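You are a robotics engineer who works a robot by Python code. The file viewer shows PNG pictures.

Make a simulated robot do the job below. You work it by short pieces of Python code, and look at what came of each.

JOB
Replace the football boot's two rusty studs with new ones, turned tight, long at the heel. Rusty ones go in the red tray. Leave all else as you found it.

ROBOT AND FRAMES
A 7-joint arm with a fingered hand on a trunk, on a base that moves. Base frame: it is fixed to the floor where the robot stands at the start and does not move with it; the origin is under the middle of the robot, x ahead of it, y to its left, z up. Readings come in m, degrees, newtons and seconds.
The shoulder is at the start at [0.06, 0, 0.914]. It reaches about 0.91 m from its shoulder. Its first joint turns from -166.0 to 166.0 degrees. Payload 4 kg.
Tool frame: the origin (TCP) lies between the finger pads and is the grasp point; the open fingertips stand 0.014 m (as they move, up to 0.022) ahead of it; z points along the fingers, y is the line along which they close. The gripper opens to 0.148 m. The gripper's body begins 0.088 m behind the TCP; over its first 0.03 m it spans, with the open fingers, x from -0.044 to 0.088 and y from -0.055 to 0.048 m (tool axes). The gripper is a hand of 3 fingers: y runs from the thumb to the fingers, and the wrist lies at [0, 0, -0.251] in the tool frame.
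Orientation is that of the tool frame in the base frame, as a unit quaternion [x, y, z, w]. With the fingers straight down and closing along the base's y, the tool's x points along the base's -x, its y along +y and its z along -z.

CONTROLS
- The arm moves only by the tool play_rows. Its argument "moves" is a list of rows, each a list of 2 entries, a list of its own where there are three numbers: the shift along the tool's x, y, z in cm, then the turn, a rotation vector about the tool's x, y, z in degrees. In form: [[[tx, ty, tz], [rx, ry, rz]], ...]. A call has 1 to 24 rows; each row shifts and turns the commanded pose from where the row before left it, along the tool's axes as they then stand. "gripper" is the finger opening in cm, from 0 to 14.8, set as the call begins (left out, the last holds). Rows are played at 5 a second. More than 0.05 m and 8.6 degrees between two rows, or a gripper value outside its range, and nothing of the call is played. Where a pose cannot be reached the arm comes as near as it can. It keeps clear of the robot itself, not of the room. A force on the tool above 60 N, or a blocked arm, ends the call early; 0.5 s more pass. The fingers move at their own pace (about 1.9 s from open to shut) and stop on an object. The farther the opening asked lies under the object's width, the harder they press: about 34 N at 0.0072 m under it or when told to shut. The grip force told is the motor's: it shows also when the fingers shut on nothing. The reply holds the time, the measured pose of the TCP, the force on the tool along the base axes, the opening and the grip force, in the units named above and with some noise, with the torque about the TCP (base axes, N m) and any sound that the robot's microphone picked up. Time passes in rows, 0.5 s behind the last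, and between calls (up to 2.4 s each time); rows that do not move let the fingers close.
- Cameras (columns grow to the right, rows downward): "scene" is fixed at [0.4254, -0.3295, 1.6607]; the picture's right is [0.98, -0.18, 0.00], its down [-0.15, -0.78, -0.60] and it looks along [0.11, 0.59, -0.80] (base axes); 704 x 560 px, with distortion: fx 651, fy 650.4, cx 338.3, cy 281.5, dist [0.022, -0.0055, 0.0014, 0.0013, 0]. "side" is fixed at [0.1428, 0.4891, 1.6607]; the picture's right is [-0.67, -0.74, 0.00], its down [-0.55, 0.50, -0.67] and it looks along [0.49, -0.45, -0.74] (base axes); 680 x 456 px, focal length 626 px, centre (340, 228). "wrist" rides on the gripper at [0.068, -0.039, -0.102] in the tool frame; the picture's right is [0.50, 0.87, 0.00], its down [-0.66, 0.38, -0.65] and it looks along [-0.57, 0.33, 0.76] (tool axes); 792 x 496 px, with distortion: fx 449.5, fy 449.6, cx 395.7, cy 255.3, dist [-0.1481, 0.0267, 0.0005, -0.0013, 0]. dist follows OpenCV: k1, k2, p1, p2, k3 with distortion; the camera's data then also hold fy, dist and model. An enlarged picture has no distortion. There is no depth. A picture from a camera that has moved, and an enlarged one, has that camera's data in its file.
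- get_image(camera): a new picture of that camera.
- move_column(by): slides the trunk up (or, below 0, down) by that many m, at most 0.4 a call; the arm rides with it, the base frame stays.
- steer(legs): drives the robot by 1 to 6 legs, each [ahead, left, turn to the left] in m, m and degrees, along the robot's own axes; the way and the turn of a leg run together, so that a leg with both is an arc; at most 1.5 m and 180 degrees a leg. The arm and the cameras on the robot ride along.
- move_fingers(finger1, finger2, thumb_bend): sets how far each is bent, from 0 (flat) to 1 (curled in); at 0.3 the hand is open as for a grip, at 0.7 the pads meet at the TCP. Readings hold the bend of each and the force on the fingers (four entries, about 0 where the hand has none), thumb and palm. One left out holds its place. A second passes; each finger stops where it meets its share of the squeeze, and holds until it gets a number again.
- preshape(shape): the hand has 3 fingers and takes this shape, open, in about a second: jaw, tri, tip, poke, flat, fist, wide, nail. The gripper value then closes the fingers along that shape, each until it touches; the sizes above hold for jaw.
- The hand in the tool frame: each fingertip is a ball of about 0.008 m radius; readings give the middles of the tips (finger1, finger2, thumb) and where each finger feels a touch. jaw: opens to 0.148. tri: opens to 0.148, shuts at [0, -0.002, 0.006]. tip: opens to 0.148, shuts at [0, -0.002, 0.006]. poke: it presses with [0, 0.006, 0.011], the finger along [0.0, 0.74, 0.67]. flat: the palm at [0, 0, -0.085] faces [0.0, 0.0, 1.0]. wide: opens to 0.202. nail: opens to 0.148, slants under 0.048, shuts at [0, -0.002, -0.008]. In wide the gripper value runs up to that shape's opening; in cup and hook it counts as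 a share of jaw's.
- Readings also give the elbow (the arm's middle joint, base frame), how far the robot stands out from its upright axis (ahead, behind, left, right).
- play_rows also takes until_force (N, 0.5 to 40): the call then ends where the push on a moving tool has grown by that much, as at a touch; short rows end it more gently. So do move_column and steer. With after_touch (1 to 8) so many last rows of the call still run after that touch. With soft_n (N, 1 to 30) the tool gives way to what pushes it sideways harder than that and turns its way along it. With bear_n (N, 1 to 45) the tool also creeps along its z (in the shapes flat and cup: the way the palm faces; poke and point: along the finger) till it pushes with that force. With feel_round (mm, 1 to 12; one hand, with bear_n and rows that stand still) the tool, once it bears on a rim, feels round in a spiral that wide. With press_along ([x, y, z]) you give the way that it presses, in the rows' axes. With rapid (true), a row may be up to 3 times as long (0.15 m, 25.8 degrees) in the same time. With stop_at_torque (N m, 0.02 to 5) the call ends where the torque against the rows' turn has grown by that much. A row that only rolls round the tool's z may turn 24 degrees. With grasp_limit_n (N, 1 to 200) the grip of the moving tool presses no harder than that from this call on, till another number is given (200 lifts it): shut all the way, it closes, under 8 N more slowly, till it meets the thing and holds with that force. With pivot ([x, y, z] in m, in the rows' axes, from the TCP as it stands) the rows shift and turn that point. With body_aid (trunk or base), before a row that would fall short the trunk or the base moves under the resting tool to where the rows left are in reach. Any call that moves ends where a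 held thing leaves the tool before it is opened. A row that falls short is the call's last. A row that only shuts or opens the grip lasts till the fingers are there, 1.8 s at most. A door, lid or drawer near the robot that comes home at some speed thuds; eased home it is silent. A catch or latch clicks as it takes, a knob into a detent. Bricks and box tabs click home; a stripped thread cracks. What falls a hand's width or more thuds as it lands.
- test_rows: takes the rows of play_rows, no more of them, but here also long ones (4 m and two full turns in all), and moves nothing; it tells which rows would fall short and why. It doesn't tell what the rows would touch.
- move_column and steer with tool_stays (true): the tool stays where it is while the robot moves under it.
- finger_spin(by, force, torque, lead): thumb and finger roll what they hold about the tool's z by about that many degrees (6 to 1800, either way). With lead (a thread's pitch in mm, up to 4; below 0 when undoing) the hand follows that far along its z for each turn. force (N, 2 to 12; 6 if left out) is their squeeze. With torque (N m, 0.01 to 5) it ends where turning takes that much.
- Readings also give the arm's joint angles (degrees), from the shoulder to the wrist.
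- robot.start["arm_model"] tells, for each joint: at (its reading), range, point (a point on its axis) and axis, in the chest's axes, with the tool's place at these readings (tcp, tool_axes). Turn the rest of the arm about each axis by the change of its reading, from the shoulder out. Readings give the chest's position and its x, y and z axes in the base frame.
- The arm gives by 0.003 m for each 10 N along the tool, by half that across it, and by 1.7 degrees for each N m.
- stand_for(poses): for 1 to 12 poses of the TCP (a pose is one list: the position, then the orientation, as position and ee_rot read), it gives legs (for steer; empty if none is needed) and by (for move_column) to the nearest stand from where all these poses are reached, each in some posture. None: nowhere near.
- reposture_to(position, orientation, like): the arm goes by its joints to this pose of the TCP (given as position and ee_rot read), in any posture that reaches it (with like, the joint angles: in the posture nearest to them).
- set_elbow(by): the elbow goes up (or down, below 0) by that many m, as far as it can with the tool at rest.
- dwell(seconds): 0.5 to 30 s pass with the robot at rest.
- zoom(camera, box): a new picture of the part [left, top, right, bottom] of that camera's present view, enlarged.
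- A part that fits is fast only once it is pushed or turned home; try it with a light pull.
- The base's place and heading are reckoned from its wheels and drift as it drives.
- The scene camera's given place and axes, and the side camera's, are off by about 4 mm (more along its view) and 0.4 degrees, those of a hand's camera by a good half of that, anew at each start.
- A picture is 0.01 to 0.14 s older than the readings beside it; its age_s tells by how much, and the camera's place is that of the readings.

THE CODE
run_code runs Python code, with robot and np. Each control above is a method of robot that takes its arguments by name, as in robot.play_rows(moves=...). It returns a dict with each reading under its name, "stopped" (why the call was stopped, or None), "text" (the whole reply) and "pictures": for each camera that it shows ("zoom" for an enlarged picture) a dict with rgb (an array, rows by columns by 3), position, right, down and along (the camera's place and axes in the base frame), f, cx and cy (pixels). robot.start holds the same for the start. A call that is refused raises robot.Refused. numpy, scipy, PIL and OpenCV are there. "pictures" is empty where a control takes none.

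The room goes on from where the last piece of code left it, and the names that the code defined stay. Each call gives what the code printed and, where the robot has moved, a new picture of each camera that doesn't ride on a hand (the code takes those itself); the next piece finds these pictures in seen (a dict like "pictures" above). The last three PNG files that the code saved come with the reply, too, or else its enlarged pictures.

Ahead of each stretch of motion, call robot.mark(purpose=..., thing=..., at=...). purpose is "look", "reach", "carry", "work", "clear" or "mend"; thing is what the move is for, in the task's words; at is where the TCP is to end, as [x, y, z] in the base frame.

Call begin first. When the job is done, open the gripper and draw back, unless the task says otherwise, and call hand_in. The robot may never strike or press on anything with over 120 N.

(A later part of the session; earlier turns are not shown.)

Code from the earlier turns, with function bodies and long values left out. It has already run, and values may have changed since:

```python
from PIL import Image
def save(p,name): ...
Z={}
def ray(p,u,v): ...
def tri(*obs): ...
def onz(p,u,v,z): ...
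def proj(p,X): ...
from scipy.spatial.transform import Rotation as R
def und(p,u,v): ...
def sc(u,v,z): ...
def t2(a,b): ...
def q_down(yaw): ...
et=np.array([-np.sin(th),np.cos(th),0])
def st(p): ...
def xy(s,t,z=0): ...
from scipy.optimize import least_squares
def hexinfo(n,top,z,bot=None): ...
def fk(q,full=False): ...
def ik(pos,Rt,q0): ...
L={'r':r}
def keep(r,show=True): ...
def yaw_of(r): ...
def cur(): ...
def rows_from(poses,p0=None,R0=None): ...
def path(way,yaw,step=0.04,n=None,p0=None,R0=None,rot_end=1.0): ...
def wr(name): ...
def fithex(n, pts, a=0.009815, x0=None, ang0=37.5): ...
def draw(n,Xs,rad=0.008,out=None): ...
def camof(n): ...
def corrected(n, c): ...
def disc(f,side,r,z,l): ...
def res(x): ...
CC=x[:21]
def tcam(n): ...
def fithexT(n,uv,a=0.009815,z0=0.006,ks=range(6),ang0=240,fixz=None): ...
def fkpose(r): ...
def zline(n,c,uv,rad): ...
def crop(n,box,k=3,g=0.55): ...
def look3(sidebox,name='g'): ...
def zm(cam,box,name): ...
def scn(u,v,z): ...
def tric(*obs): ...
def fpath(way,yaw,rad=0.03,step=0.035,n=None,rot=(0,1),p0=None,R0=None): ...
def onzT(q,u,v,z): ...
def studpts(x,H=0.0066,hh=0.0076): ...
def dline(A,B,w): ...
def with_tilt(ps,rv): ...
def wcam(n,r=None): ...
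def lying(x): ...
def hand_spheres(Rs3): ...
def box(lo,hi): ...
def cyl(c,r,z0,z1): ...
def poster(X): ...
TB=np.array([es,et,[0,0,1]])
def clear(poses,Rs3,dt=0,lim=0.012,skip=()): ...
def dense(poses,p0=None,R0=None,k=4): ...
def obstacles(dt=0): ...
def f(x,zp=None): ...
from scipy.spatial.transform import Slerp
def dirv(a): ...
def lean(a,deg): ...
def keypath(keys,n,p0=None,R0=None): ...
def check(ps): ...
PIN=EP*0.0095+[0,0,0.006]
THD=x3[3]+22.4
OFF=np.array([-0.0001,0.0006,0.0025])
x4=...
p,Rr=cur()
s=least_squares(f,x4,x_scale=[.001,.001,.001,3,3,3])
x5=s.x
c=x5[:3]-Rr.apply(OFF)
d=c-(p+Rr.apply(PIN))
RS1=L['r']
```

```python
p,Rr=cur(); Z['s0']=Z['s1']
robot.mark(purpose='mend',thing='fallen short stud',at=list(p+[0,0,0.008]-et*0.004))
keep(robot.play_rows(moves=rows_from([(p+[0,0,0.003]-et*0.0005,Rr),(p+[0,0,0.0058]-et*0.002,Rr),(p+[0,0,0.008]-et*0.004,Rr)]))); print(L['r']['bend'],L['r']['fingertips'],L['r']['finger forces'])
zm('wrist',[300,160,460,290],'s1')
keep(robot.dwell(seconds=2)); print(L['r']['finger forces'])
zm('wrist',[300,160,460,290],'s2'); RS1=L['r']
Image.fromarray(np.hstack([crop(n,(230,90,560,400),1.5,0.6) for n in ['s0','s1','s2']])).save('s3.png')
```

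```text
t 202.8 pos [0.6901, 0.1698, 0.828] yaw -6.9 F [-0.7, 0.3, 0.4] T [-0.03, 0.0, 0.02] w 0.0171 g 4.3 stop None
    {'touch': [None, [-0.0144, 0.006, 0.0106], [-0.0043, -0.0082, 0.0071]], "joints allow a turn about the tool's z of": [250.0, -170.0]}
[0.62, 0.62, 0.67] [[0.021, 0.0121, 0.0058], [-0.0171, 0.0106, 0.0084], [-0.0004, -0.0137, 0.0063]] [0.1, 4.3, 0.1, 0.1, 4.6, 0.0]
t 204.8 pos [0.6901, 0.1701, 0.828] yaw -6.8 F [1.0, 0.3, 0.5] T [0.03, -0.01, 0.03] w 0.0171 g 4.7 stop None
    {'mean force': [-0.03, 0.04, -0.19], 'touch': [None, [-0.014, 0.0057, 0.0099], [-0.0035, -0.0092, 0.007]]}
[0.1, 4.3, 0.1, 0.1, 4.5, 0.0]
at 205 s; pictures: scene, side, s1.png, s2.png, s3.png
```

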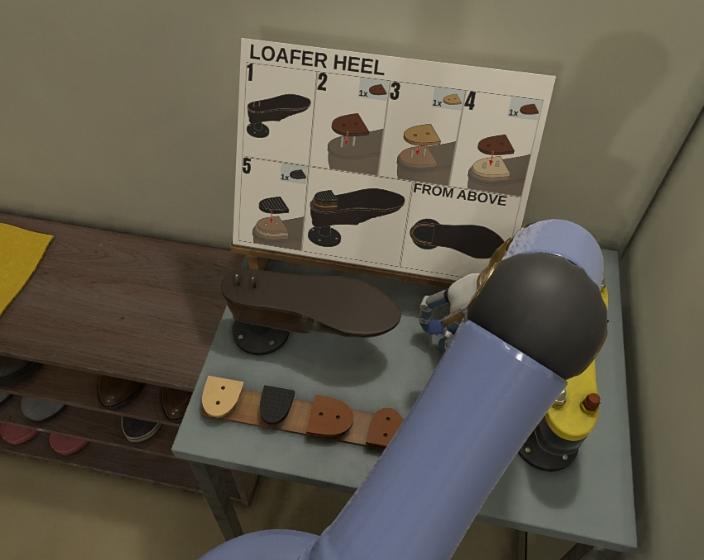

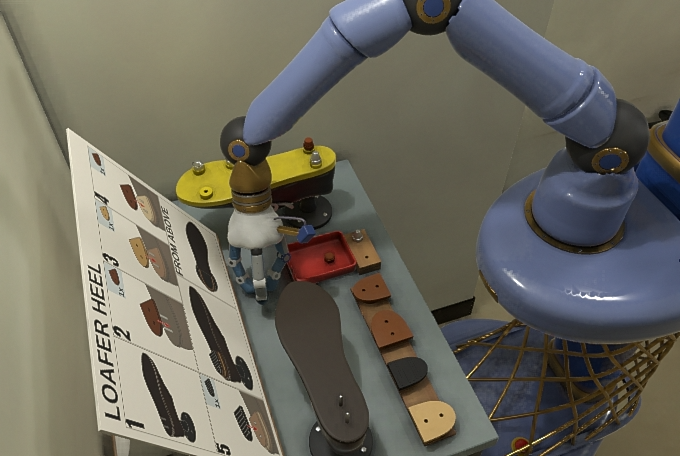

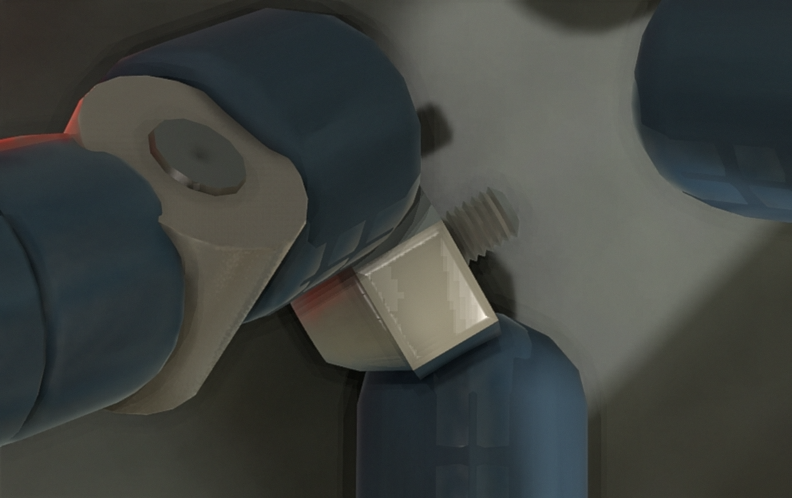

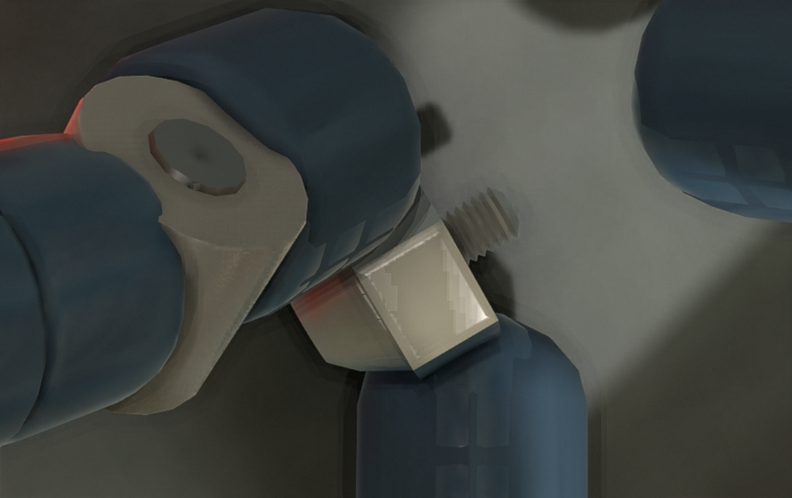

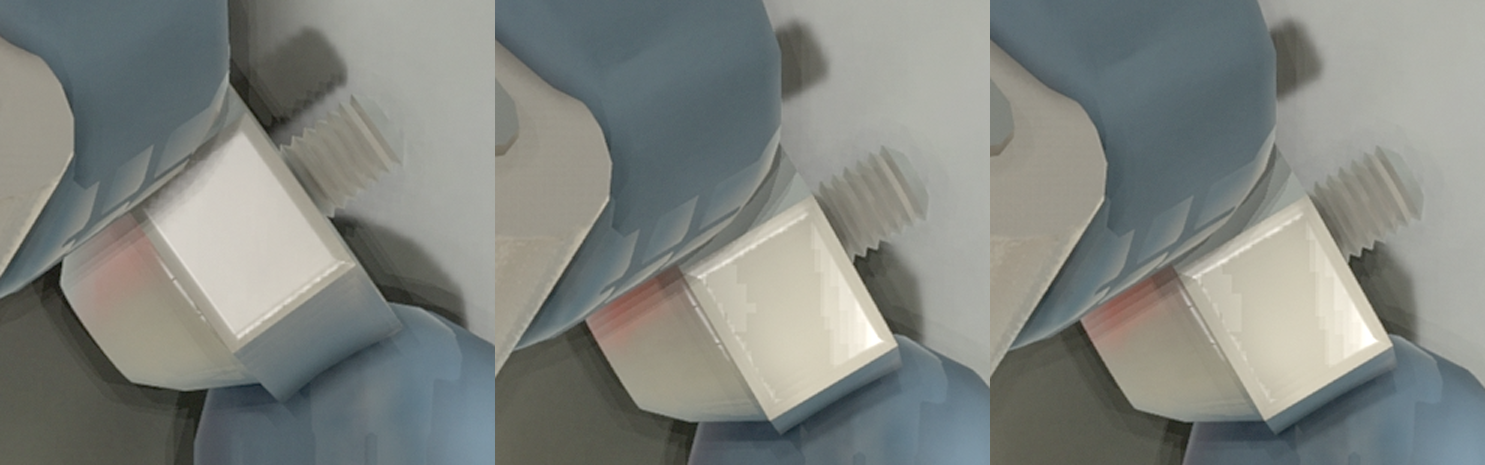

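```python
qw=wcam('s2',RS1)
ob=[(0,.004,(498,321)),(1,.004,(441,219)),(5,.004,(500,337)),(0,-.004,(416,370)),(1,-.004,(355,268)),(5,-.004,(420,379))]
p,Rr=cur()
def f2(x):
    ax,c=lying(x); ct=Rr.inv().apply(x[:3]-p)-OFF
    return np.r_[f(x),proj(qw,x[:3]+ax*0.009)-[503,206],(ct-[-0.0087,-0.0016,0.0088])/0.0008]
s=least_squares(f2,x5+[0,0,0.008,0,0,-20],x_scale=[.001,.001,.001,3,3,3]); x6=s.x
SC=Rr.inv().apply(x6[:3]-p)-OFF; SA=Rr.inv().apply(lying(x6)[0]); print(x6,SC,SA,np.degrees(np.arcsin(SA[2])),np.round(s.fun,1))
zm('side',[335,225,395,280],'u1')
```

```text
[  0.6939   0.1704   0.8148 138.2763   0.4104 -19.1671] [-0.0073 -0.0021  0.0089] [0.7538 0.5667 0.3326] 19.426022595634084 [ 1.2 -1.3  2.5 -0.8  1.3 -3.3 -3.4 -0.6 -0.7  1.3  0.6  1.1 -1.6  3.7
  1.7 -0.7  0.1]
at 205 s; pictures: u1.png
```

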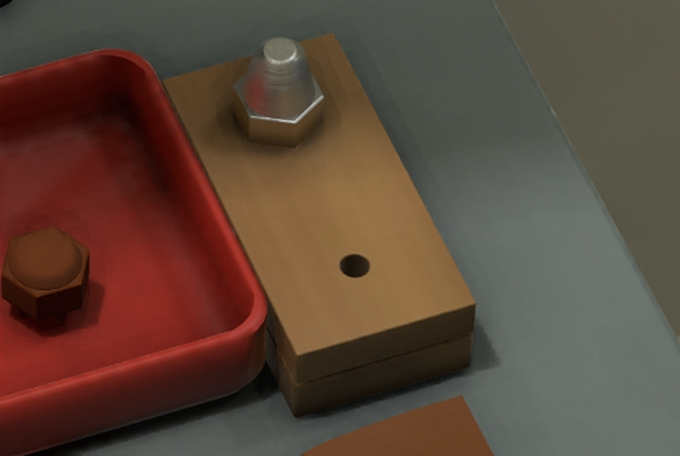

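```python
q=corrected('u1',CC)
for n,uv,z in [('hole',(354,265),0.8197),('BL',(297,355),0.8197),('FL',(475,303),0.8197),('FR',(334,34),0.8197),('long',(280,49),0.841),('trayFL',(266,310),0.819)]: print(n,st(onz(q,*uv,z)))
def hand_for(axis_dir,elev):
    """hand orientation that gives the held stud this table direction and dip, with the pinch line level"""
    a=dirv(axis_dir)*np.cos(np.radians(elev))-np.array([0,0,np.sin(np.radians(elev))])
    l=np.cross([0,0,1],dirv(axis_dir)); lt=np.cross([0,0,-1],SA); lt/=np.linalg.norm(lt)
    return R.align_vectors([a,l],[SA,lt],weights=[10,1])[0]
STUD=None
Rd=hand_for(308,47); SD=xy(0.582,0.2255,0.8207+0.009); Gd=SD-Rd.apply(SC); print('tilt',np.degrees(np.arccos(-Rd.apply([0,0,1])[2])),st(Gd))
RS3=[0.0265,0.020,0.0137]
clear([(Gd,Rd)],RS3,dt=-0.029)
p,Rr=cur(); c0=p+Rr.apply(SC)
def kp(u,s_,t_,z_,Rk): return (u,xy(s_,t_,z_)-Rk.apply(SC),Rk)
keys=[kp(0.13,0.583,0.405,0.829,hand_for(165,3)),kp(0.3,0.590,0.372,0.845,hand_for(182,14)),kp(0.58,0.592,0.305,0.850,hand_for(235,28)),kp(0.85,0.584,0.238,0.851,hand_for(293,43)),kp(1,0.582,0.2255,0.8385,Rd)]
ps=keypath(keys,24); clear(dense(ps),RS3,dt=-0.029); check(ps)
```

```text
hole [0.5755 0.2337 0.8197]
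BL [0.5573 0.2535 0.8197]
FL [0.5574 0.214  0.8197]
FR [0.6369 0.214  0.8197]
long [0.6194 0.2337 0.841 ]
trayFL [0.5711 0.255  0.819 ]
tilt 27.57397740436592 [0.5905 0.2189 0.8343]
{'table': (np.float64(7.8), 'f10', 0), 'block': (np.float64(-0.5), 'f10', 0), 'long': (np.float64(2.1), 'th0', 0), 'bootR': (np.float64(6.8), 'cam', 0)}
{'table': (np.float64(11.1), 'f20', 0), 'ledge': (np.float64(6.9), 'f22', 0), 'long': (np.float64(5.8), 'th0', 95), 'block': (np.float64(1.0), 'f10', 95), 'bootR': (np.float64(6.8), 'cam', 95)}
max step 1.22 9.22 every row is in reach
at 205 s; pictures: scene, side
```

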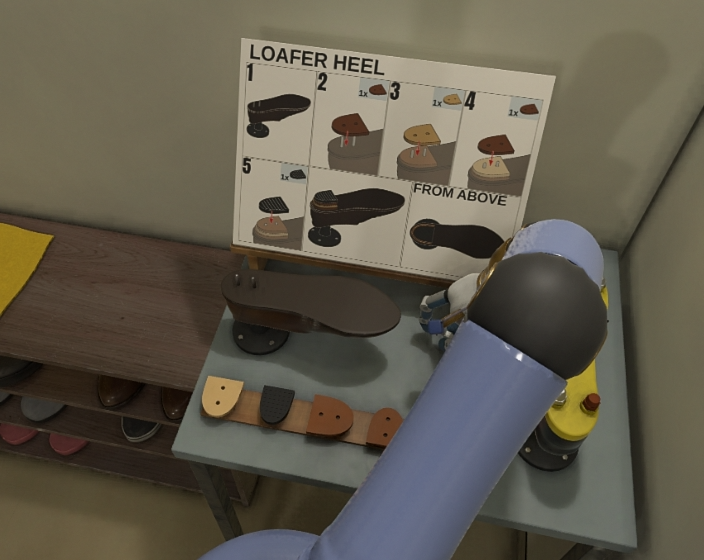

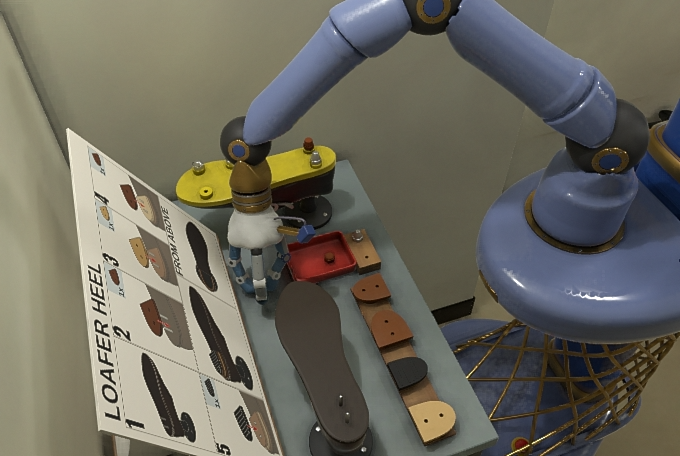

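```python
Rd=hand_for(298,47); SD=xy(0.578,0.2255,0.8207+0.009); Gd=SD-Rd.apply(SC)
RS3=[0.028,0.020,0.0137]; clear([(Gd,Rd)],RS3,dt=-0.029)
keys=[kp(0.12,0.585,0.404,0.828,hand_for(167,3)),kp(0.27,0.591,0.372,0.845,hand_for(186,13)),kp(0.56,0.591,0.305,0.850,hand_for(233,27)),kp(0.86,0.580,0.236,0.850,hand_for(283,43)),kp(1,0.578,0.2255,0.8385,Rd)]
ps=keypath(keys,24); clear(dense(ps),RS3,dt=-0.029); check(ps)
robot.mark(purpose='mend',thing='fallen short stud',at=list(ps[-1][0]))
keep(robot.move_fingers(finger1=0.597)); print(L['r']['bend'],L['r']['fingertips'],L['r']['finger forces'])
if L['r']['finger forces'][1]>3:
    ps=keypath(keys,24)
    keep(robot.play_rows(moves=rows_from(ps))); print(L['r']['bend'],L['r']['fingertips'],L['r']['finger forces'])
wr('w10'); zm('wrist',[300,160,460,290],'s1'); Image.fromarray(crop('s1',(0,0,2000,2000),1,0.6)).save('s1.png'); zm('side',[335,225,405,290],'r2'); RS1=L['r']
```

```text
{'table': (np.float64(7.1), 'f10', 0), 'block': (np.float64(3.0), 'f20', 0), 'long': (np.float64(4.7), 'th0', 0)}
{'table': (np.float64(11.0), 'f20', 0), 'ledge': (np.float64(7.0), 'f22', 0), 'block': (np.float64(5.1), 'f10', 95), 'long': (np.float64(8.5), 'th0', 95)}
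max step 1.16 7.27 would fall short: row 21 (row 21: joint 4 at its end (1 is at the shoulder); short by 0.004 m and 3.0 degrees; another posture of the arm reaches the last pose; with body_aid the robot looks for a place from which the rows are in reach)
t 205.6 pos [0.6901, 0.1701, 0.828] yaw -6.8 F [0.3, 0.1, -0.2] T [0.02, 0.0, -0.01] w 0.0194 g 4.5 stop None
    {'mean force': [-0.15, 0.18, -0.02], 'touch': [None, [-0.0159, 0.0075, 0.0094], [-0.0039, -0.0052, 0.0035]]}
[0.59, 0.61, 0.67] [[0.0242, 0.0133, 0.0061], [-0.0198, 0.0118, 0.0088], [-0.0001, -0.0104, 0.0038]] [0.0, 4.9, 0.0, 0.1, 4.8, 0.0]
t 210.3 pos [0.6278, -0.0123, 0.8562] yaw 116.8 F [-1.1, -0.2, -0.3] T [0.01, -0.02, -0.02] w 0.0193 g 4.5 stop None
    {'touch': [None, [-0.0168, 0.0072, 0.0085], [-0.0039, -0.0045, 0.004]], 'out of reach, approached as far as the arm can': 'row 21 (row 21: joint 4 at its end (1 is at the shoulder); short by 0.004 m and 3.0 degrees)', "joints allow a turn about the tool's z of": [360.0, -160.0]}
[0.59, 0.61, 0.68] [[0.0251, 0.0139, 0.0062], [-0.0198, 0.0118, 0.0088], [0.0003, -0.0088, 0.0042]] [0.1, 4.6, 0.0, 0.1, 4.7, 0.1]
at 210 s; pictures: scene, side, w10.png, s1.png, r2.png
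```

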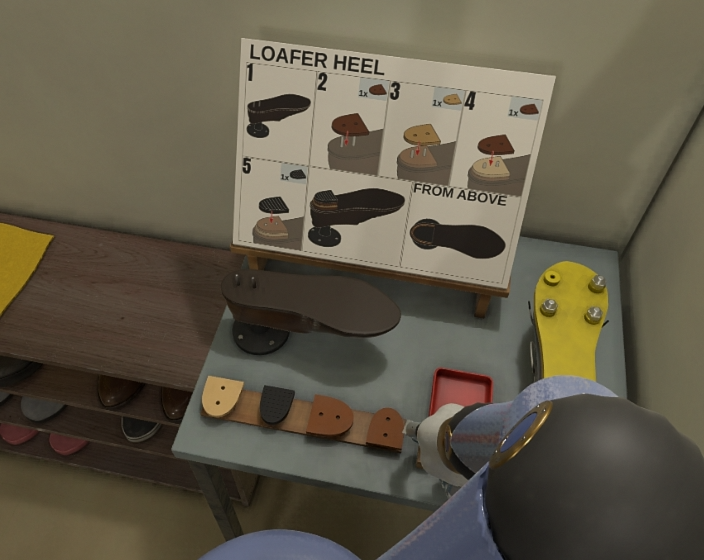

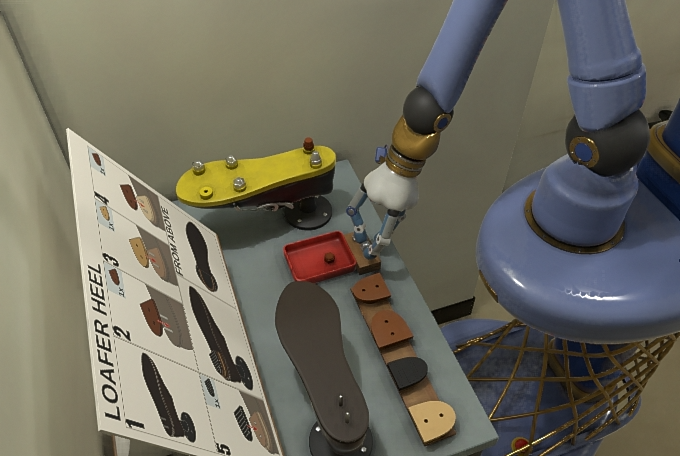

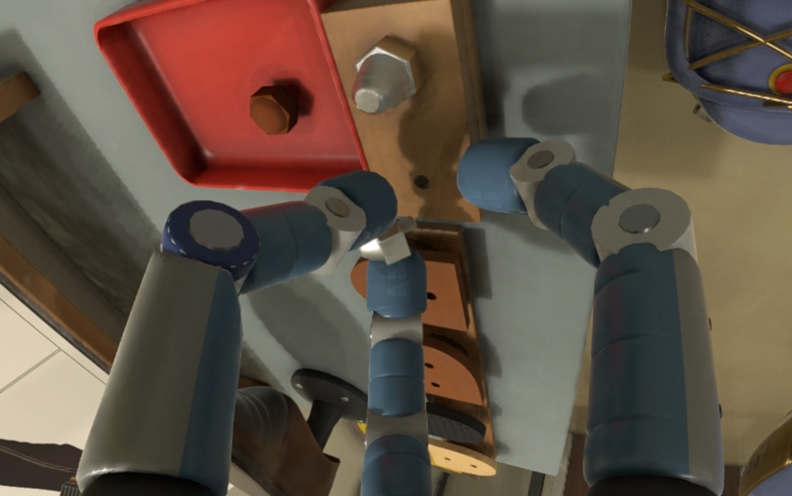

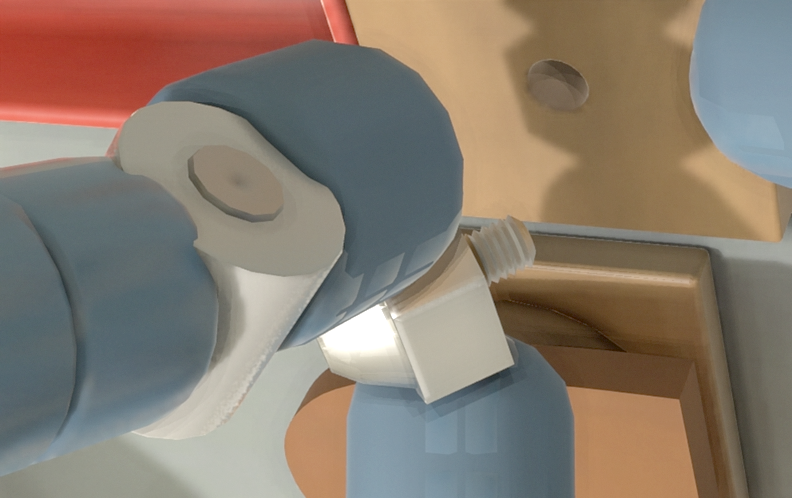

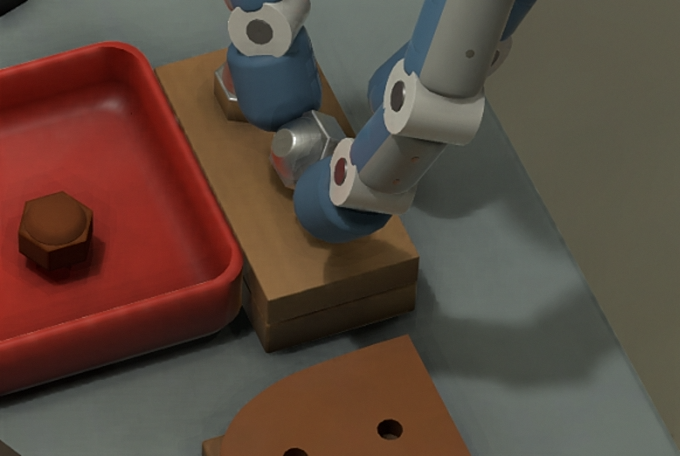

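```python
print(L['r']['joint angles'],L['r']['elbow'],st(L['r']['elbow']),st(L['r']['position']))
qw=wcam('s1',RS1); p,Rr=cur()
ob=[(0,.004,(514,364)),(1,.004,(486,283)),(2,.004,(466,238)),(0,-.004,(427,405)),(1,-.004,(393,319))]
qs=corrected('r2',CC)
def f2(x):
    ax,c=lying(x); ct=Rr.inv().apply(x[:3]-p)-OFF
    return np.r_[f(x),proj(qw,x[:3]+ax*0.009)-[520,240],(ct-[-0.0098,0.0015,0.0065])/0.0008]
a0=Rr.apply(SA); xi=np.r_[p+Rr.apply([-0.0098,0.002,0.009]),np.degrees(np.arctan2(a0[1],a0[0])),np.degrees(np.arcsin(a0[2])),-30]
s=min([least_squares(f2,xi+[0,0,0,0,0,k],x_scale=[.001,.001,.001,3,3,3]) for k in (-30,0,30)],key=lambda s:s.cost); x6=s.x
SC=Rr.inv().apply(x6[:3]-p)-OFF; SA=Rr.inv().apply(lying(x6)[0]); print(x6,SC,SA,np.degrees(np.arcsin(SA[2])),np.round(s.fun,1))
print('side check: cone tip',proj(qs,p+Rr.apply(SC-SA*0.01)),'seen (285,143); hole',st(onz(qw,558,85,0.8207-0.0025)))
```

```text
[72.5, 22.5, 45.6, 146.7, -42.1, 0.6, -127.6] [0.5606, -0.2536, 1.3745] [ 0.6149 -0.0208  1.3745] [0.5851 0.2279 0.8562]
[   0.6171    0.0072    0.8393 -110.8362  -35.5274  -35.28  ] [-0.0158  0.005   0.0198] [0.687  0.6891 0.2303] 13.317099801542327 [ -3.4   5.4   2.7  16.4 -15.1 -40.2   1.4  -5.8   9.3  11.7   5.1  13.3
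  -7.5   4.4  16.6]
side check: cone tip [270.5901 189.9706] seen (285,143); hole [0.575  0.2353 0.8182]
at 210 s; pictures: none, as the robot has not moved
```

```python
ob=[(0,.004,(514,364)),(1,.004,(486,283)),(0,-.004,(427,405)),(1,-.004,(393,319))]
s=min([least_squares(f2,xi+[0,0,0,0,0,k],x_scale=[.001,.001,.001,3,3,3]) for k in (-60,-30,0,30)],key=lambda s:s.cost); x6=s.x
SC=Rr.inv().apply(x6[:3]-p)-OFF; SA=Rr.inv().apply(lying(x6)[0]); print(x6,SC,SA,np.degrees(np.arcsin(SA[2])),np.round(s.fun,1))
print('side check: cone tip',proj(qs,p+Rr.apply(SC-SA*0.01)),'seen (285,143)')
RS3=[0.0285,0.023,0.009]
for dr,el in [(298,46),(305,46),(312,46),(318,46)]:
    Rd=hand_for(dr,el); Gd=xy(0.578,0.2255,0.8297)-Rd.apply(SC); print(dr,'tilt',np.degrees(np.arccos(-Rd.apply([0,0,1])[2])).round(1),end=' ')
    clear([(Gd,Rd)],RS3,dt=-0.029); check(keypath([(0.6,Gd+[0,0,0.012],Rd),(1,Gd,Rd)],8))
```

```text
[   0.6242   -0.0011    0.8483 -110.0116  -40.4152  -30.7379] [-0.0084 -0.0001  0.0088] [0.6831 0.6606 0.3114] 18.143372302888956 [ 0.4  1.1  0.1 -2.4 -1.  -0.9  0.2  2.2  0.4  0.3  1.7 -2.   2.9]
side check: cone tip [278.2824 129.0862] seen (285,143)
298 tilt 27.9 {'table': (np.float64(7.4), 'f10', 0), 'block': (np.float64(0.3), 'f10', 0), 'long': (np.float64(6.2), 'th0', 0)}
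max step 0.43 4.92 every row is in reach
305 tilt 27.9 {'table': (np.float64(7.4), 'f10', 0), 'block': (np.float64(-3.1), 'f10', 0), 'long': (np.float64(6.7), 'th0', 0), 'bootR': (np.float64(2.0), 'cam', 0)}
max step 0.43 6.34 every row is in reach
312 tilt 27.9 {'table': (np.float64(7.4), 'f10', 0), 'block': (np.float64(-6.6), 'f10', 0), 'long': (np.float64(7.5), 'th0', 0), 'bootR': (np.float64(-12.9), 'cam', 0)}
max step 0.43 7.77 every row is in reach
318 tilt 27.9 {'table': (np.float64(7.4), 'f10', 0), 'block': (np.float64(-9.9), 'f10', 0), 'long': (np.float64(4.3), 'f10', 0), 'bootR': (np.float64(-18.5), 'cam', 0)}
max step 0.43 9.0 every row is in reach
at 210 s; pictures: scene, side
```

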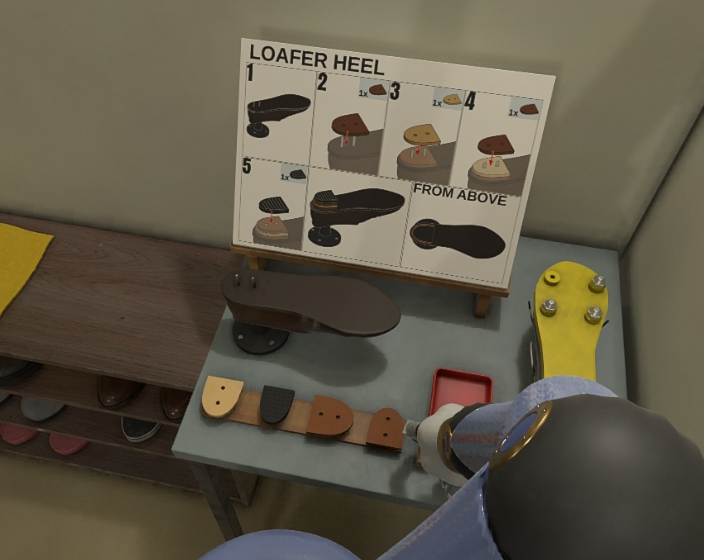

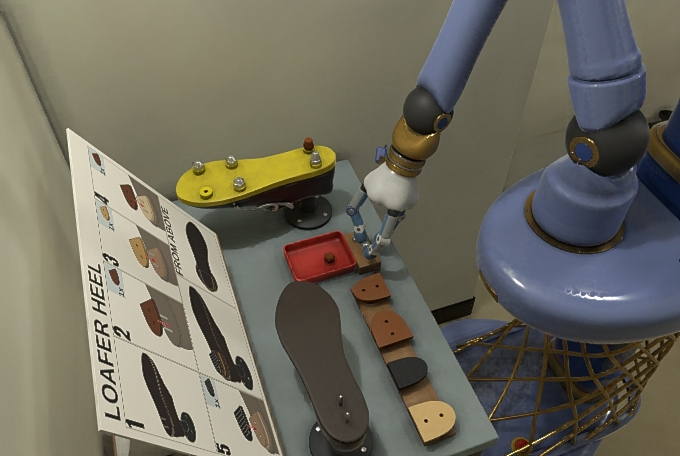

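```python
tips=np.array(L['r']['fingertips'])
best=None
for roll in range(-14,15,2):
    Rd=hand_for(295,48)*R.from_rotvec(SA*np.radians(roll)); h=Rd.apply(tips-SC)
    if best is None or abs(h[1,2]-h[2,2])<best[0]: best=(abs(h[1,2]-h[2,2]),roll,Rd,h)
_,roll,Rd,h=best; print(roll,h@TB.T)
Gd=xy(0.578,0.2265,0.8297)-Rd.apply(SC); clear([(Gd,Rd)],RS3,dt=-0.029)
ps=keypath([(0.55,Gd+[0,0,0.011],Rd),(1,Gd+[0,0,-0.001],Rd)],9); check(ps); clear(dense(ps),RS3,dt=-0.029)
```

```text
-12 [[ 0.0262 -0.0191 -0.0166]
 [-0.0135 -0.0092  0.0023]
 [ 0.012   0.005   0.0021]]
{'table': (np.float64(4.4), 'f10', 0), 'block': (np.float64(-2.9), 'f10', 0), 'long': (np.float64(2.9), 'th0', 0), 'bootR': (np.float64(0.1), 'cam', 0)}
max step 0.32 5.98 every row is in reach
{'block': (np.float64(-2.9), 'f10', 25), 'long': (np.float64(2.5), 'th0', 35), 'bootR': (np.float64(0.1), 'cam', 20), 'table': (np.float64(3.4), 'f10', 35)}
at 210 s; pictures: scene, side
```

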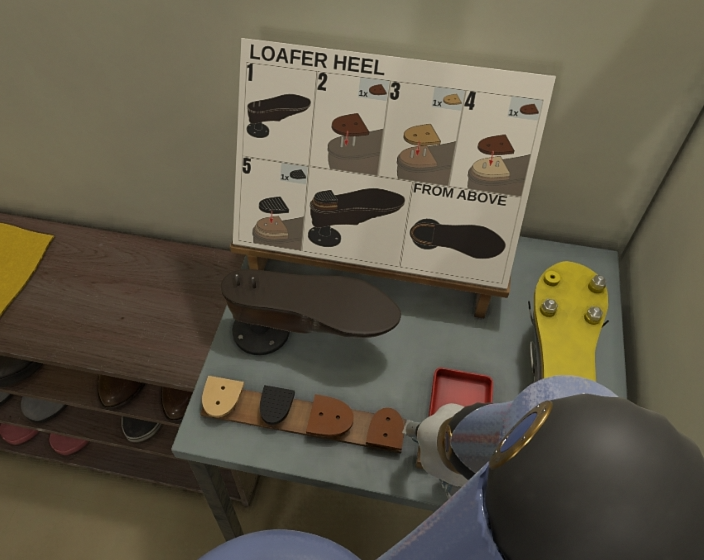

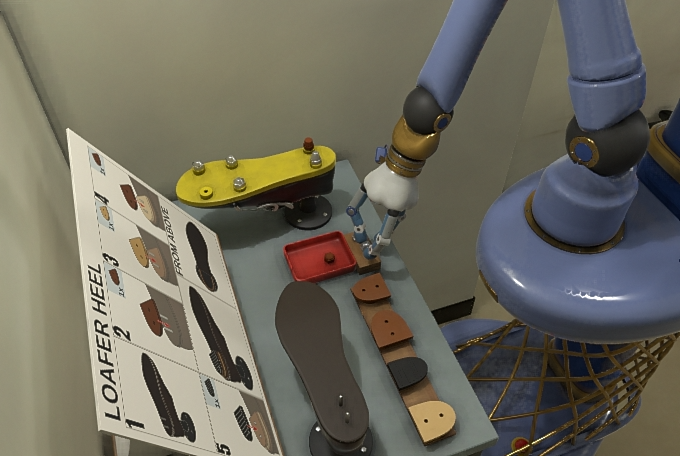

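```python
for dr,roll in [(280,-12),(285,-12),(285,-9),(289,-8),(290,-6)]:
    Rd=hand_for(dr,47)*R.from_rotvec(SA*np.radians(roll)); Gd=xy(0.578,0.226,0.8297)-Rd.apply(SC)
    print(dr,roll,(Rd.apply(tips-SC)@TB.T).ravel()); clear([(Gd,Rd)],RS3,dt=-0.029); check(keypath([(0.55,Gd+[0,0,0.011],Rd),(1,Gd+[0,0,-0.001],Rd)],9))
```

```text
280 -12 [ 0.0204 -0.0255 -0.0161 -0.0154 -0.0053  0.0023  0.0129  0.0018  0.0021]
{'table': (np.float64(4.9), 'f10', 0), 'block': (np.float64(0.9), 'th0', 0), 'long': (np.float64(2.6), 'th0', 0)}
max step 0.35 3.17 every row is in reach
285 -12 [ 0.0226 -0.0236 -0.0161 -0.0149 -0.0067  0.0023  0.0127  0.0029  0.0021]
{'table': (np.float64(4.9), 'f10', 0), 'block': (np.float64(0.9), 'th0', 0), 'long': (np.float64(2.5), 'th0', 0)}
max step 0.34 4.05 every row is in reach
285 -9 [ 0.0222 -0.0243 -0.0155 -0.0152 -0.0061  0.0017  0.0127  0.0024  0.0026]
{'table': (np.float64(5.4), 'f10', 0), 'block': (np.float64(1.3), 'th0', 0), 'long': (np.float64(3.4), 'th0', 0)}
max step 0.34 3.56 every row is in reach
289 -8 [ 0.0237 -0.023  -0.0154 -0.0148 -0.007   0.0016  0.0125  0.0031  0.0028]
{'table': (np.float64(5.6), 'f10', 0), 'block': (np.float64(1.4), 'f10', 0), 'long': (np.float64(3.7), 'th0', 0)}
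max step 0.33 4.15 every row is in reach
290 -6 [ 0.0239 -0.0231 -0.015  -0.0149 -0.0069  0.0012  0.0125  0.003   0.0031]
{'table': (np.float64(5.9), 'f10', 0), 'block': (np.float64(1.5), 'f10', 0), 'long': (np.float64(4.3), 'th0', 0)}
max step 0.32 4.05 every row is in reach
at 210 s; pictures: scene, side
```

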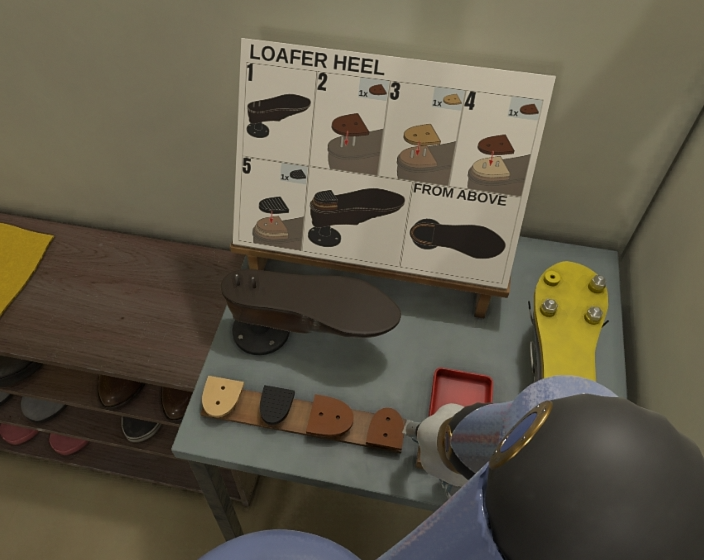

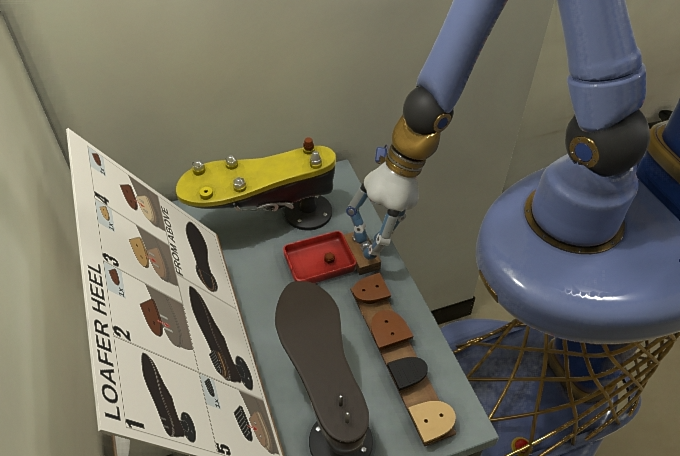

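```python
Rd=hand_for(288,47)*R.from_rotvec(SA*np.radians(-9)); Gd=xy(0.574,0.226,0.8297)-Rd.apply(SC)
ps=keypath([(0.55,Gd+[0,0,0.011],Rd),(1,Gd+[0,0,-0.001],Rd)],9)
t=robot.test_rows(moves=rows_from(ps))['text']; print(t[:150])
if t.startswith('every'):
    robot.mark(purpose='mend',thing='fallen short stud',at=list(Gd))
    keep(robot.play_rows(moves=rows_from(ps),until_force=1.5)); print(L['r']['bend'],L['r']['fingertips'],L['r']['finger forces'],st(L['r']['position']),st(Gd))
    wr('w10'); zm('wrist',[320,160,480,290],'s1'); Image.fromarray(crop('s1',(0,0,2000,2000),1,0.6)).save('s1.png'); zm('side',[345,235,395,280],'r2'); RS1=L['r']
```

```text
every row is in reach
fingertips at the last pose, as now bent (base frame): [[0.63, -0.04, 0.813], [0.602, -0.01, 0.83], [0.63, -0.011, 0.831]]
t 212.7 pos [0.6228, -0.0181, 0.8357] yaw 132.9 F [-0.4, -0.1, -0.1] T [-0.02, 0.01, -0.01] w 0.0189 g 4.9 stop stopped in row 9: the force on the tool changed by as much as was asked; the commanded pose now lies on the row's line, as far along as the tool got
    {'touch': [None, [-0.015, 0.0068, 0.0091], [-0.0037, -0.0056, 0.004]], "joints allow a turn about the tool's z of": [360.0, -40.0], 'stopped in row 9': "the force on the tool changed by as much as was asked; the commanded pose now lies on the row's line, as far along as the tool got"}
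[0.59, 0.61, 0.68] [[0.0251, 0.0139, 0.0062], [-0.0198, 0.0118, 0.0088], [0.0003, -0.0088, 0.0042]] [0.0, 5.0, 0.0, 0.0, 4.8, 0.1] [0.5827 0.2206 0.8357] [0.5837 0.2198 0.8338]
at 213 s; pictures: scene, side, w10.png, s1.png, r2.png
```

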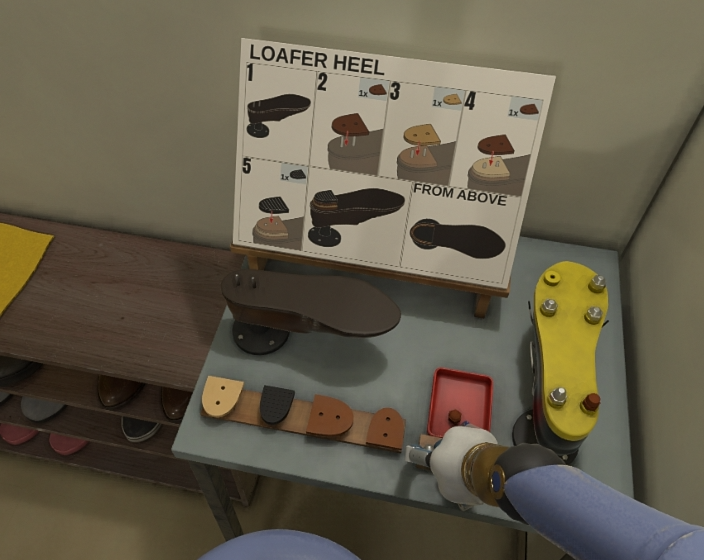

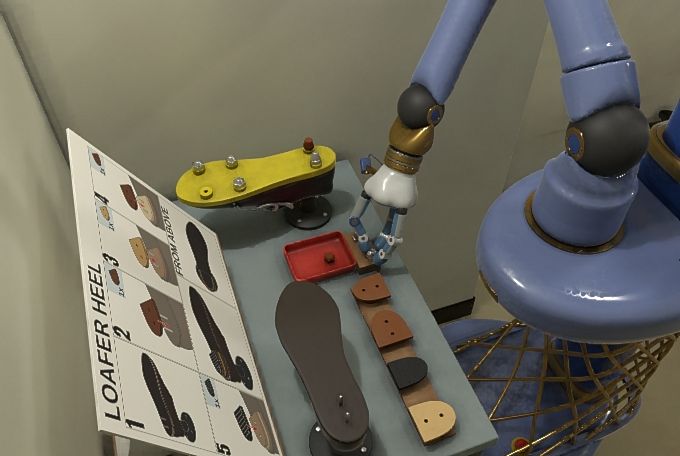

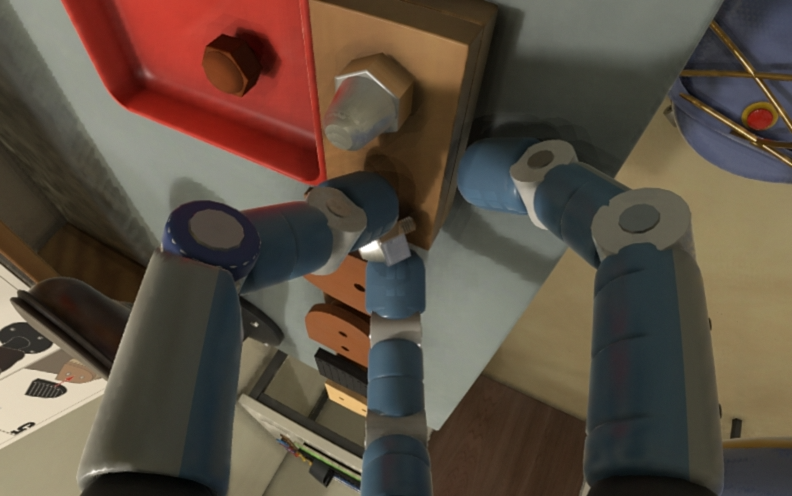

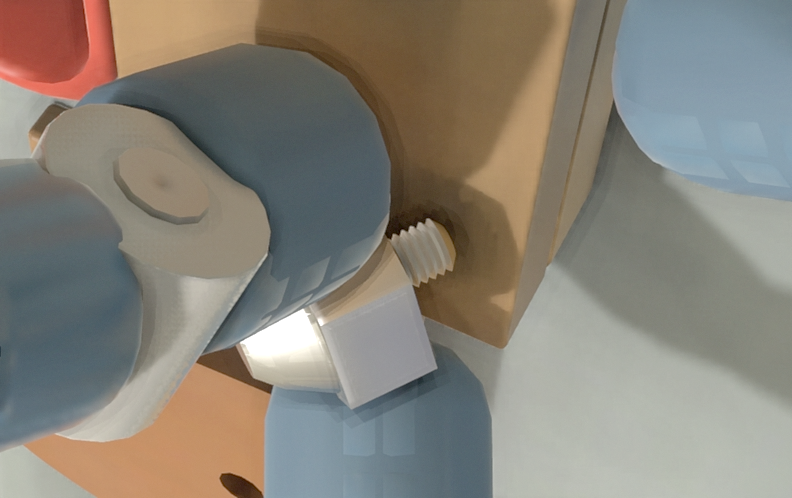

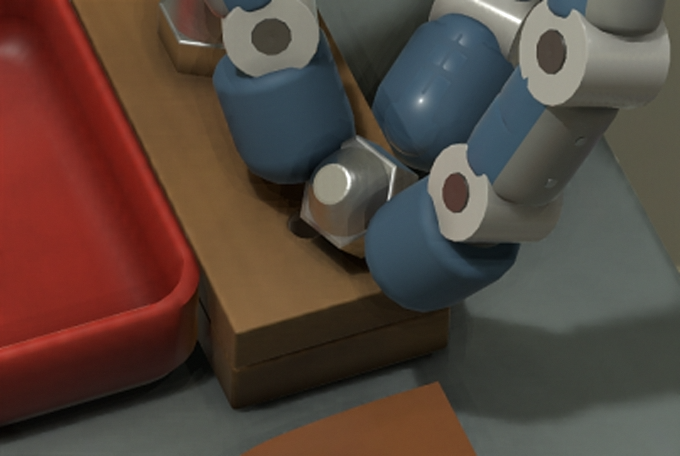

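```python
keep(robot.move_fingers(finger2=0.585,thumb_bend=0.652)); print(L['r']['bend'],L['r']['fingertips'],L['r']['finger forces'])
zm('wrist',[320,160,480,290],'s1'); Image.fromarray(crop('s1',(0,0,2000,2000),1,0.6)).save('s1.png'); zm('side',[345,235,395,280],'r2'); RS1=L['r']
```

```text
t 214.0 pos [0.623, -0.0181, 0.8355] yaw 133.1 F [-0.1, -0.4, -0.5] T [-0.01, -0.04, 0.01] w 0.0249 g 0.1 stop None
    {'mean force': [0.3, -0.16, 0.21]}
[0.59, 0.58, 0.65] [[0.0251, 0.0139, 0.0062], [-0.0262, 0.015, 0.009], [-0.0004, -0.017, 0.0067]] [0.0, 0.1, 0.0, 0.1, 0.1, 0.0]
at 214 s; pictures: scene, side, s1.png, r2.png
```

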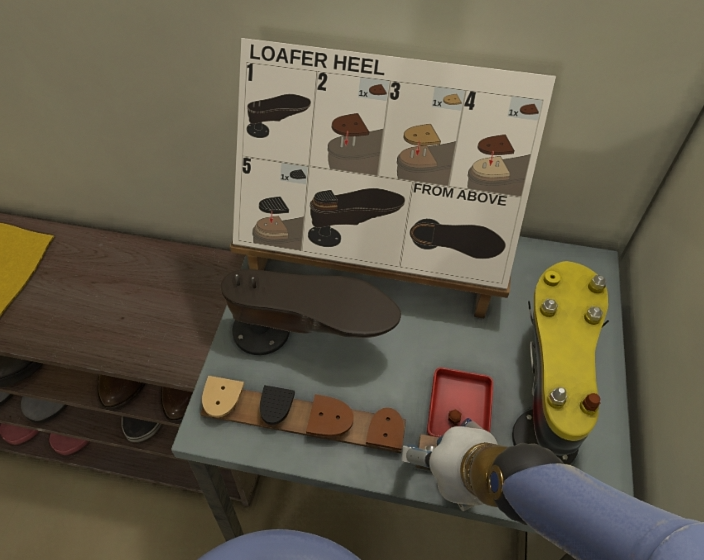

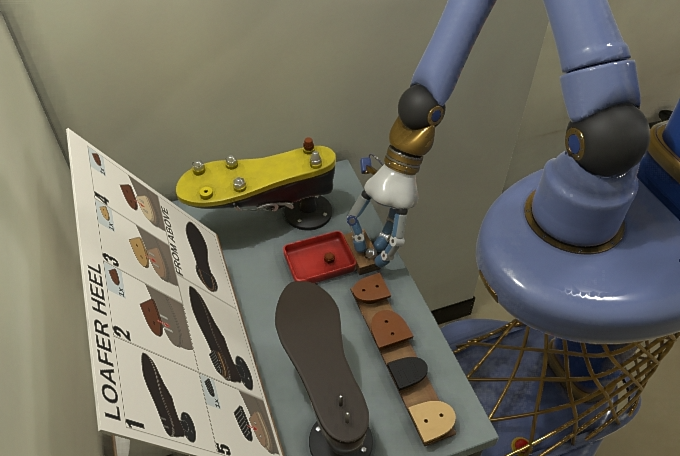

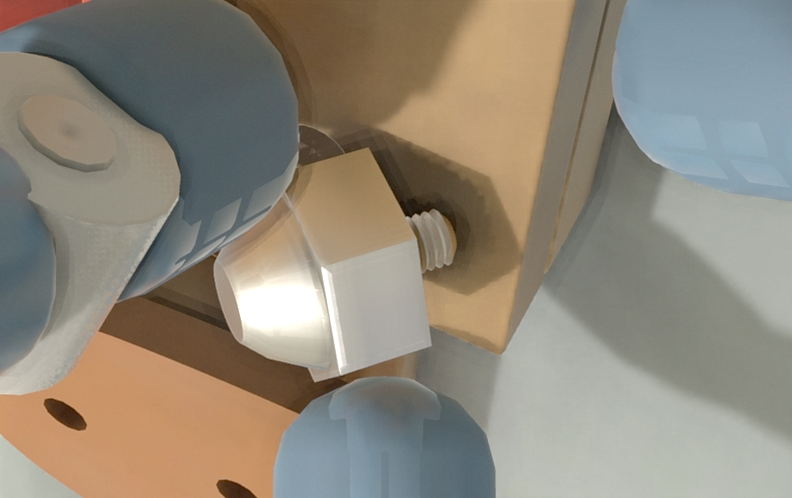

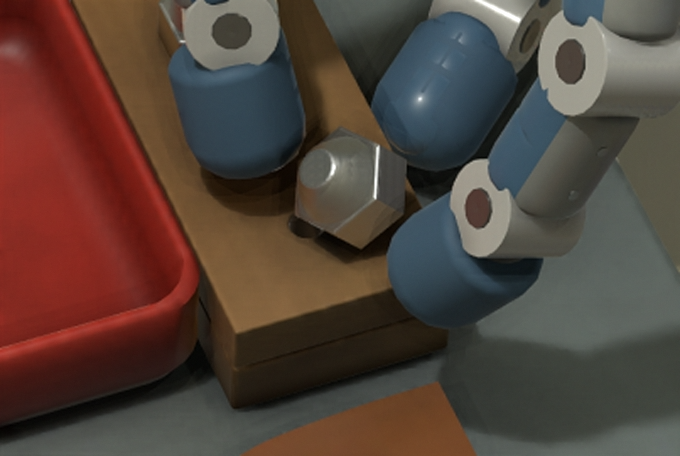

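```python
qw=wcam('s1',RS1); p,Rr=cur(); qs=corrected('r2',CC)
ob=[(0,.004,(431,347)),(1,.004,(417,241)),(2,.004,(370,148)),(0,-.004,(340,375)),(1,-.004,(322,266))]
def f3(x):
    ax,c=lying(x); return np.r_[f(x),proj(qw,x[:3]+ax*0.009)-[446,238],proj(qw,x[:3]-ax*0.01)-[228,298]]
xi=np.r_[xy(0.574,0.226,0.828),288-22.4-360,-48,0]
s=min([least_squares(f3,xi+[0,0,0,0,0,k],x_scale=[.001,.001,.001,3,3,3]) for k in (-60,-30,0,30)],key=lambda s:s.cost); x7=s.x
c7=x7[:3]-Rr.apply(OFF); print(x7,st(c7),'dir',(x7[3]+22.4)%360,np.round(s.fun,1))
ax7,cf=lying(x7)
def f4(x):
    ax,c=lying(x); o=[proj(qs,x[:3]-ax*0.01)-[317,168]]
    for d,uvs in [(-.004,[(341,127),(378,146),(375,200),(338,236)]),(.004,[(407,160),(405,208),(361,249)])]:
        for uv in uvs: e=[proj(qs,c(k,d))-uv for k in range(6)]; o.append(min(e,key=np.linalg.norm))
    return np.r_[np.concatenate(o),(x[2]-0.8286)/0.0003]
xs0=x7.copy(); xs0[:3]=c7
s=least_squares(f4,xs0,x_scale=[.001,.001,.001,3,3,3]); print(s.x,st(s.x[:3]),(s.x[3]+22.4)%360,np.round(s.fun,1))
print(L['r']['joint angles'])
```

```text
[   0.6173   -0.0081    0.8289 -111.5447  -47.1667   -1.4105] [0.5749 0.2272 0.8312] dir 270.85533703708126 [ 0.6  0.5 -0.2 -1.2  2.5 -1.5 -0.7  0.1 -1.2  1.  -2.6  0.2  1.6  0.9]
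[   0.6165   -0.0089    0.8286 -112.8892  -48.1006    0.2318] [0.5733 0.2267 0.8286] 269.51077729445126 [-0.9  1.5 -1.4 -1.   1.  -1.9  1.9 -1.2 -2.9 -1.   0.  -1.5 -0.   5.
  2.3 -0.  -0.2]
[94.1, 43.7, 59.0, 143.8, -57.2, 8.1, -145.9]
at 214 s; pictures: none, as the robot has not moved
```

```python
_ob2=obstacles
def obstacles(dt=0):
    o=_ob2(dt); o['long']=cyl((0.6194,0.2337),0.0098,0.82,0.828); o['longC']=cyl((0.6194,0.2337),0.007,0.828,0.834); o['longT']=cyl((0.6194,0.2337),0.0055,0.834,0.841)
    o['bootR']=box([0.687,0.262,0.86],[0.765,0.40,0.933]); o['bootH']=cyl((0.727,0.265),0.039,0.86,0.933); return o
LS=xy(0.574,0.227,0.8295); STUD=LS
for dr in [95,102,110]:
  for al in [28,35,42]:
    Rg=lean(dr,al)*R.from_quat(q_down(dr+180-172.4)); G=LS+[0,0,0.002]-Rg.apply(PIN)
    print(dr,al,end=' '); clear([(G,Rg)],0.023,dt=-0.029)
```

```text
95 28 {'block': (np.float64(1.0), 'th0', 0), 'long': (np.float64(6.0), 'th0', 0), 'stud': (np.float64(0.9), 'f20', 0), 'longC': (np.float64(6.4), 'th0', 0), 'longT': (np.float64(6.3), 'th0', 0)}
95 35 {'block': (np.float64(0.8), 'th0', 0), 'long': (np.float64(5.8), 'th0', 0), 'stud': (np.float64(0.9), 'th0', 0), 'longC': (np.float64(6.3), 'th0', 0), 'longT': (np.float64(6.8), 'th0', 0)}
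95 42 {'block': (np.float64(0.6), 'th0', 0), 'long': (np.float64(5.4), 'th0', 0), 'strip': (np.float64(10.6), 'f20', 0), 'stud': (np.float64(0.9), 'th0', 0), 'longC': (np.float64(6.2), 'th0', 0), 'longT': (np.float64(7.3), 'th0', 0)}
102 28 {'block': (np.float64(1.0), 'th0', 0), 'long': (np.float64(7.0), 'th0', 0), 'stud': (np.float64(0.9), 'th0', 0), 'longC': (np.float64(8.3), 'th0', 0), 'longT': (np.float64(9.2), 'th0', 0)}
102 35 {'block': (np.float64(0.8), 'th0', 0), 'long': (np.float64(6.9), 'th0', 0), 'strip': (np.float64(11.8), 'f20', 0), 'stud': (np.float64(0.9), 'th0', 0), 'longC': (np.float64(8.4), 'th0', 0), 'longT': (np.float64(9.8), 'th0', 0)}
102 42 {'trayF': (np.float64(10.9), 'th0', 0), 'block': (np.float64(0.6), 'th0', 0), 'long': (np.float64(6.8), 'th0', 0), 'strip': (np.float64(10.2), 'f20', 0), 'stud': (np.float64(0.9), 'th0', 0), 'longC': (np.float64(8.5), 'th0', 0), 'longT': (np.float64(10.0), 'th0', 0)}
110 28 {'trayF': (np.float64(11.8), 'th0', 0), 'block': (np.float64(1.0), 'th0', 0), 'long': (np.float64(8.4), 'th0', 0), 'stud': (np.float64(0.9), 'th0', 0), 'longC': (np.float64(10.6), 'th0', 0)}
110 35 {'trayF': (np.float64(10.7), 'th0', 0), 'block': (np.float64(0.8), 'th0', 0), 'long': (np.float64(8.4), 'th0', 0), 'strip': (np.float64(11.6), 'f20', 0), 'stud': (np.float64(0.9), 'th0', 0), 'longC': (np.float64(10.8), 'th0', 0)}
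110 42 {'trayF': (np.float64(9.6), 'th0', 0), 'block': (np.float64(0.6), 'th0', 0), 'long': (np.float64(8.3), 'th0', 0), 'strip': (np.float64(9.9), 'f20', 0), 'stud': (np.float64(0.9), 'th0', 0), 'longC': (np.float64(10.8), 'th0', 0)}
at 214 s; pictures: none, as the robot has not moved
```

```python
Rg=lean(92,38)*R.from_quat(q_down(92+180-172.4)); G=LS+[0,0,0.002]-Rg.apply(PIN); H3=G+[0,0,0.013]+et*0.006
p,Rr=cur(); Sl=Slerp([0,1],R.concatenate([Rr,Rg])); c0=p+Rr.apply(PIN)
def kq(u,w,off): Rk=Sl(w); return (u,c0*(1-w)+(LS+[0,0,0.002])*w+off-Rk.apply(PIN),Rk)
keys=[kq(0.2,0.1,np.array([0,0,0.012])-et*0.001),kq(0.55,0.55,np.array([0,0,0.019])),(1,H3,Rg)]
ps=keypath(keys,14); clear(dense(ps)[3:],[0.0285,0.030,0.017],dt=-0.029); check(ps)
```

```text
{'block': (np.float64(2.6), 'f10', 0), 'stud': (np.float64(1.2), 'th0', 0)}
max step 0.54 6.96 every row is in reach
at 214 s; pictures: scene, side
```

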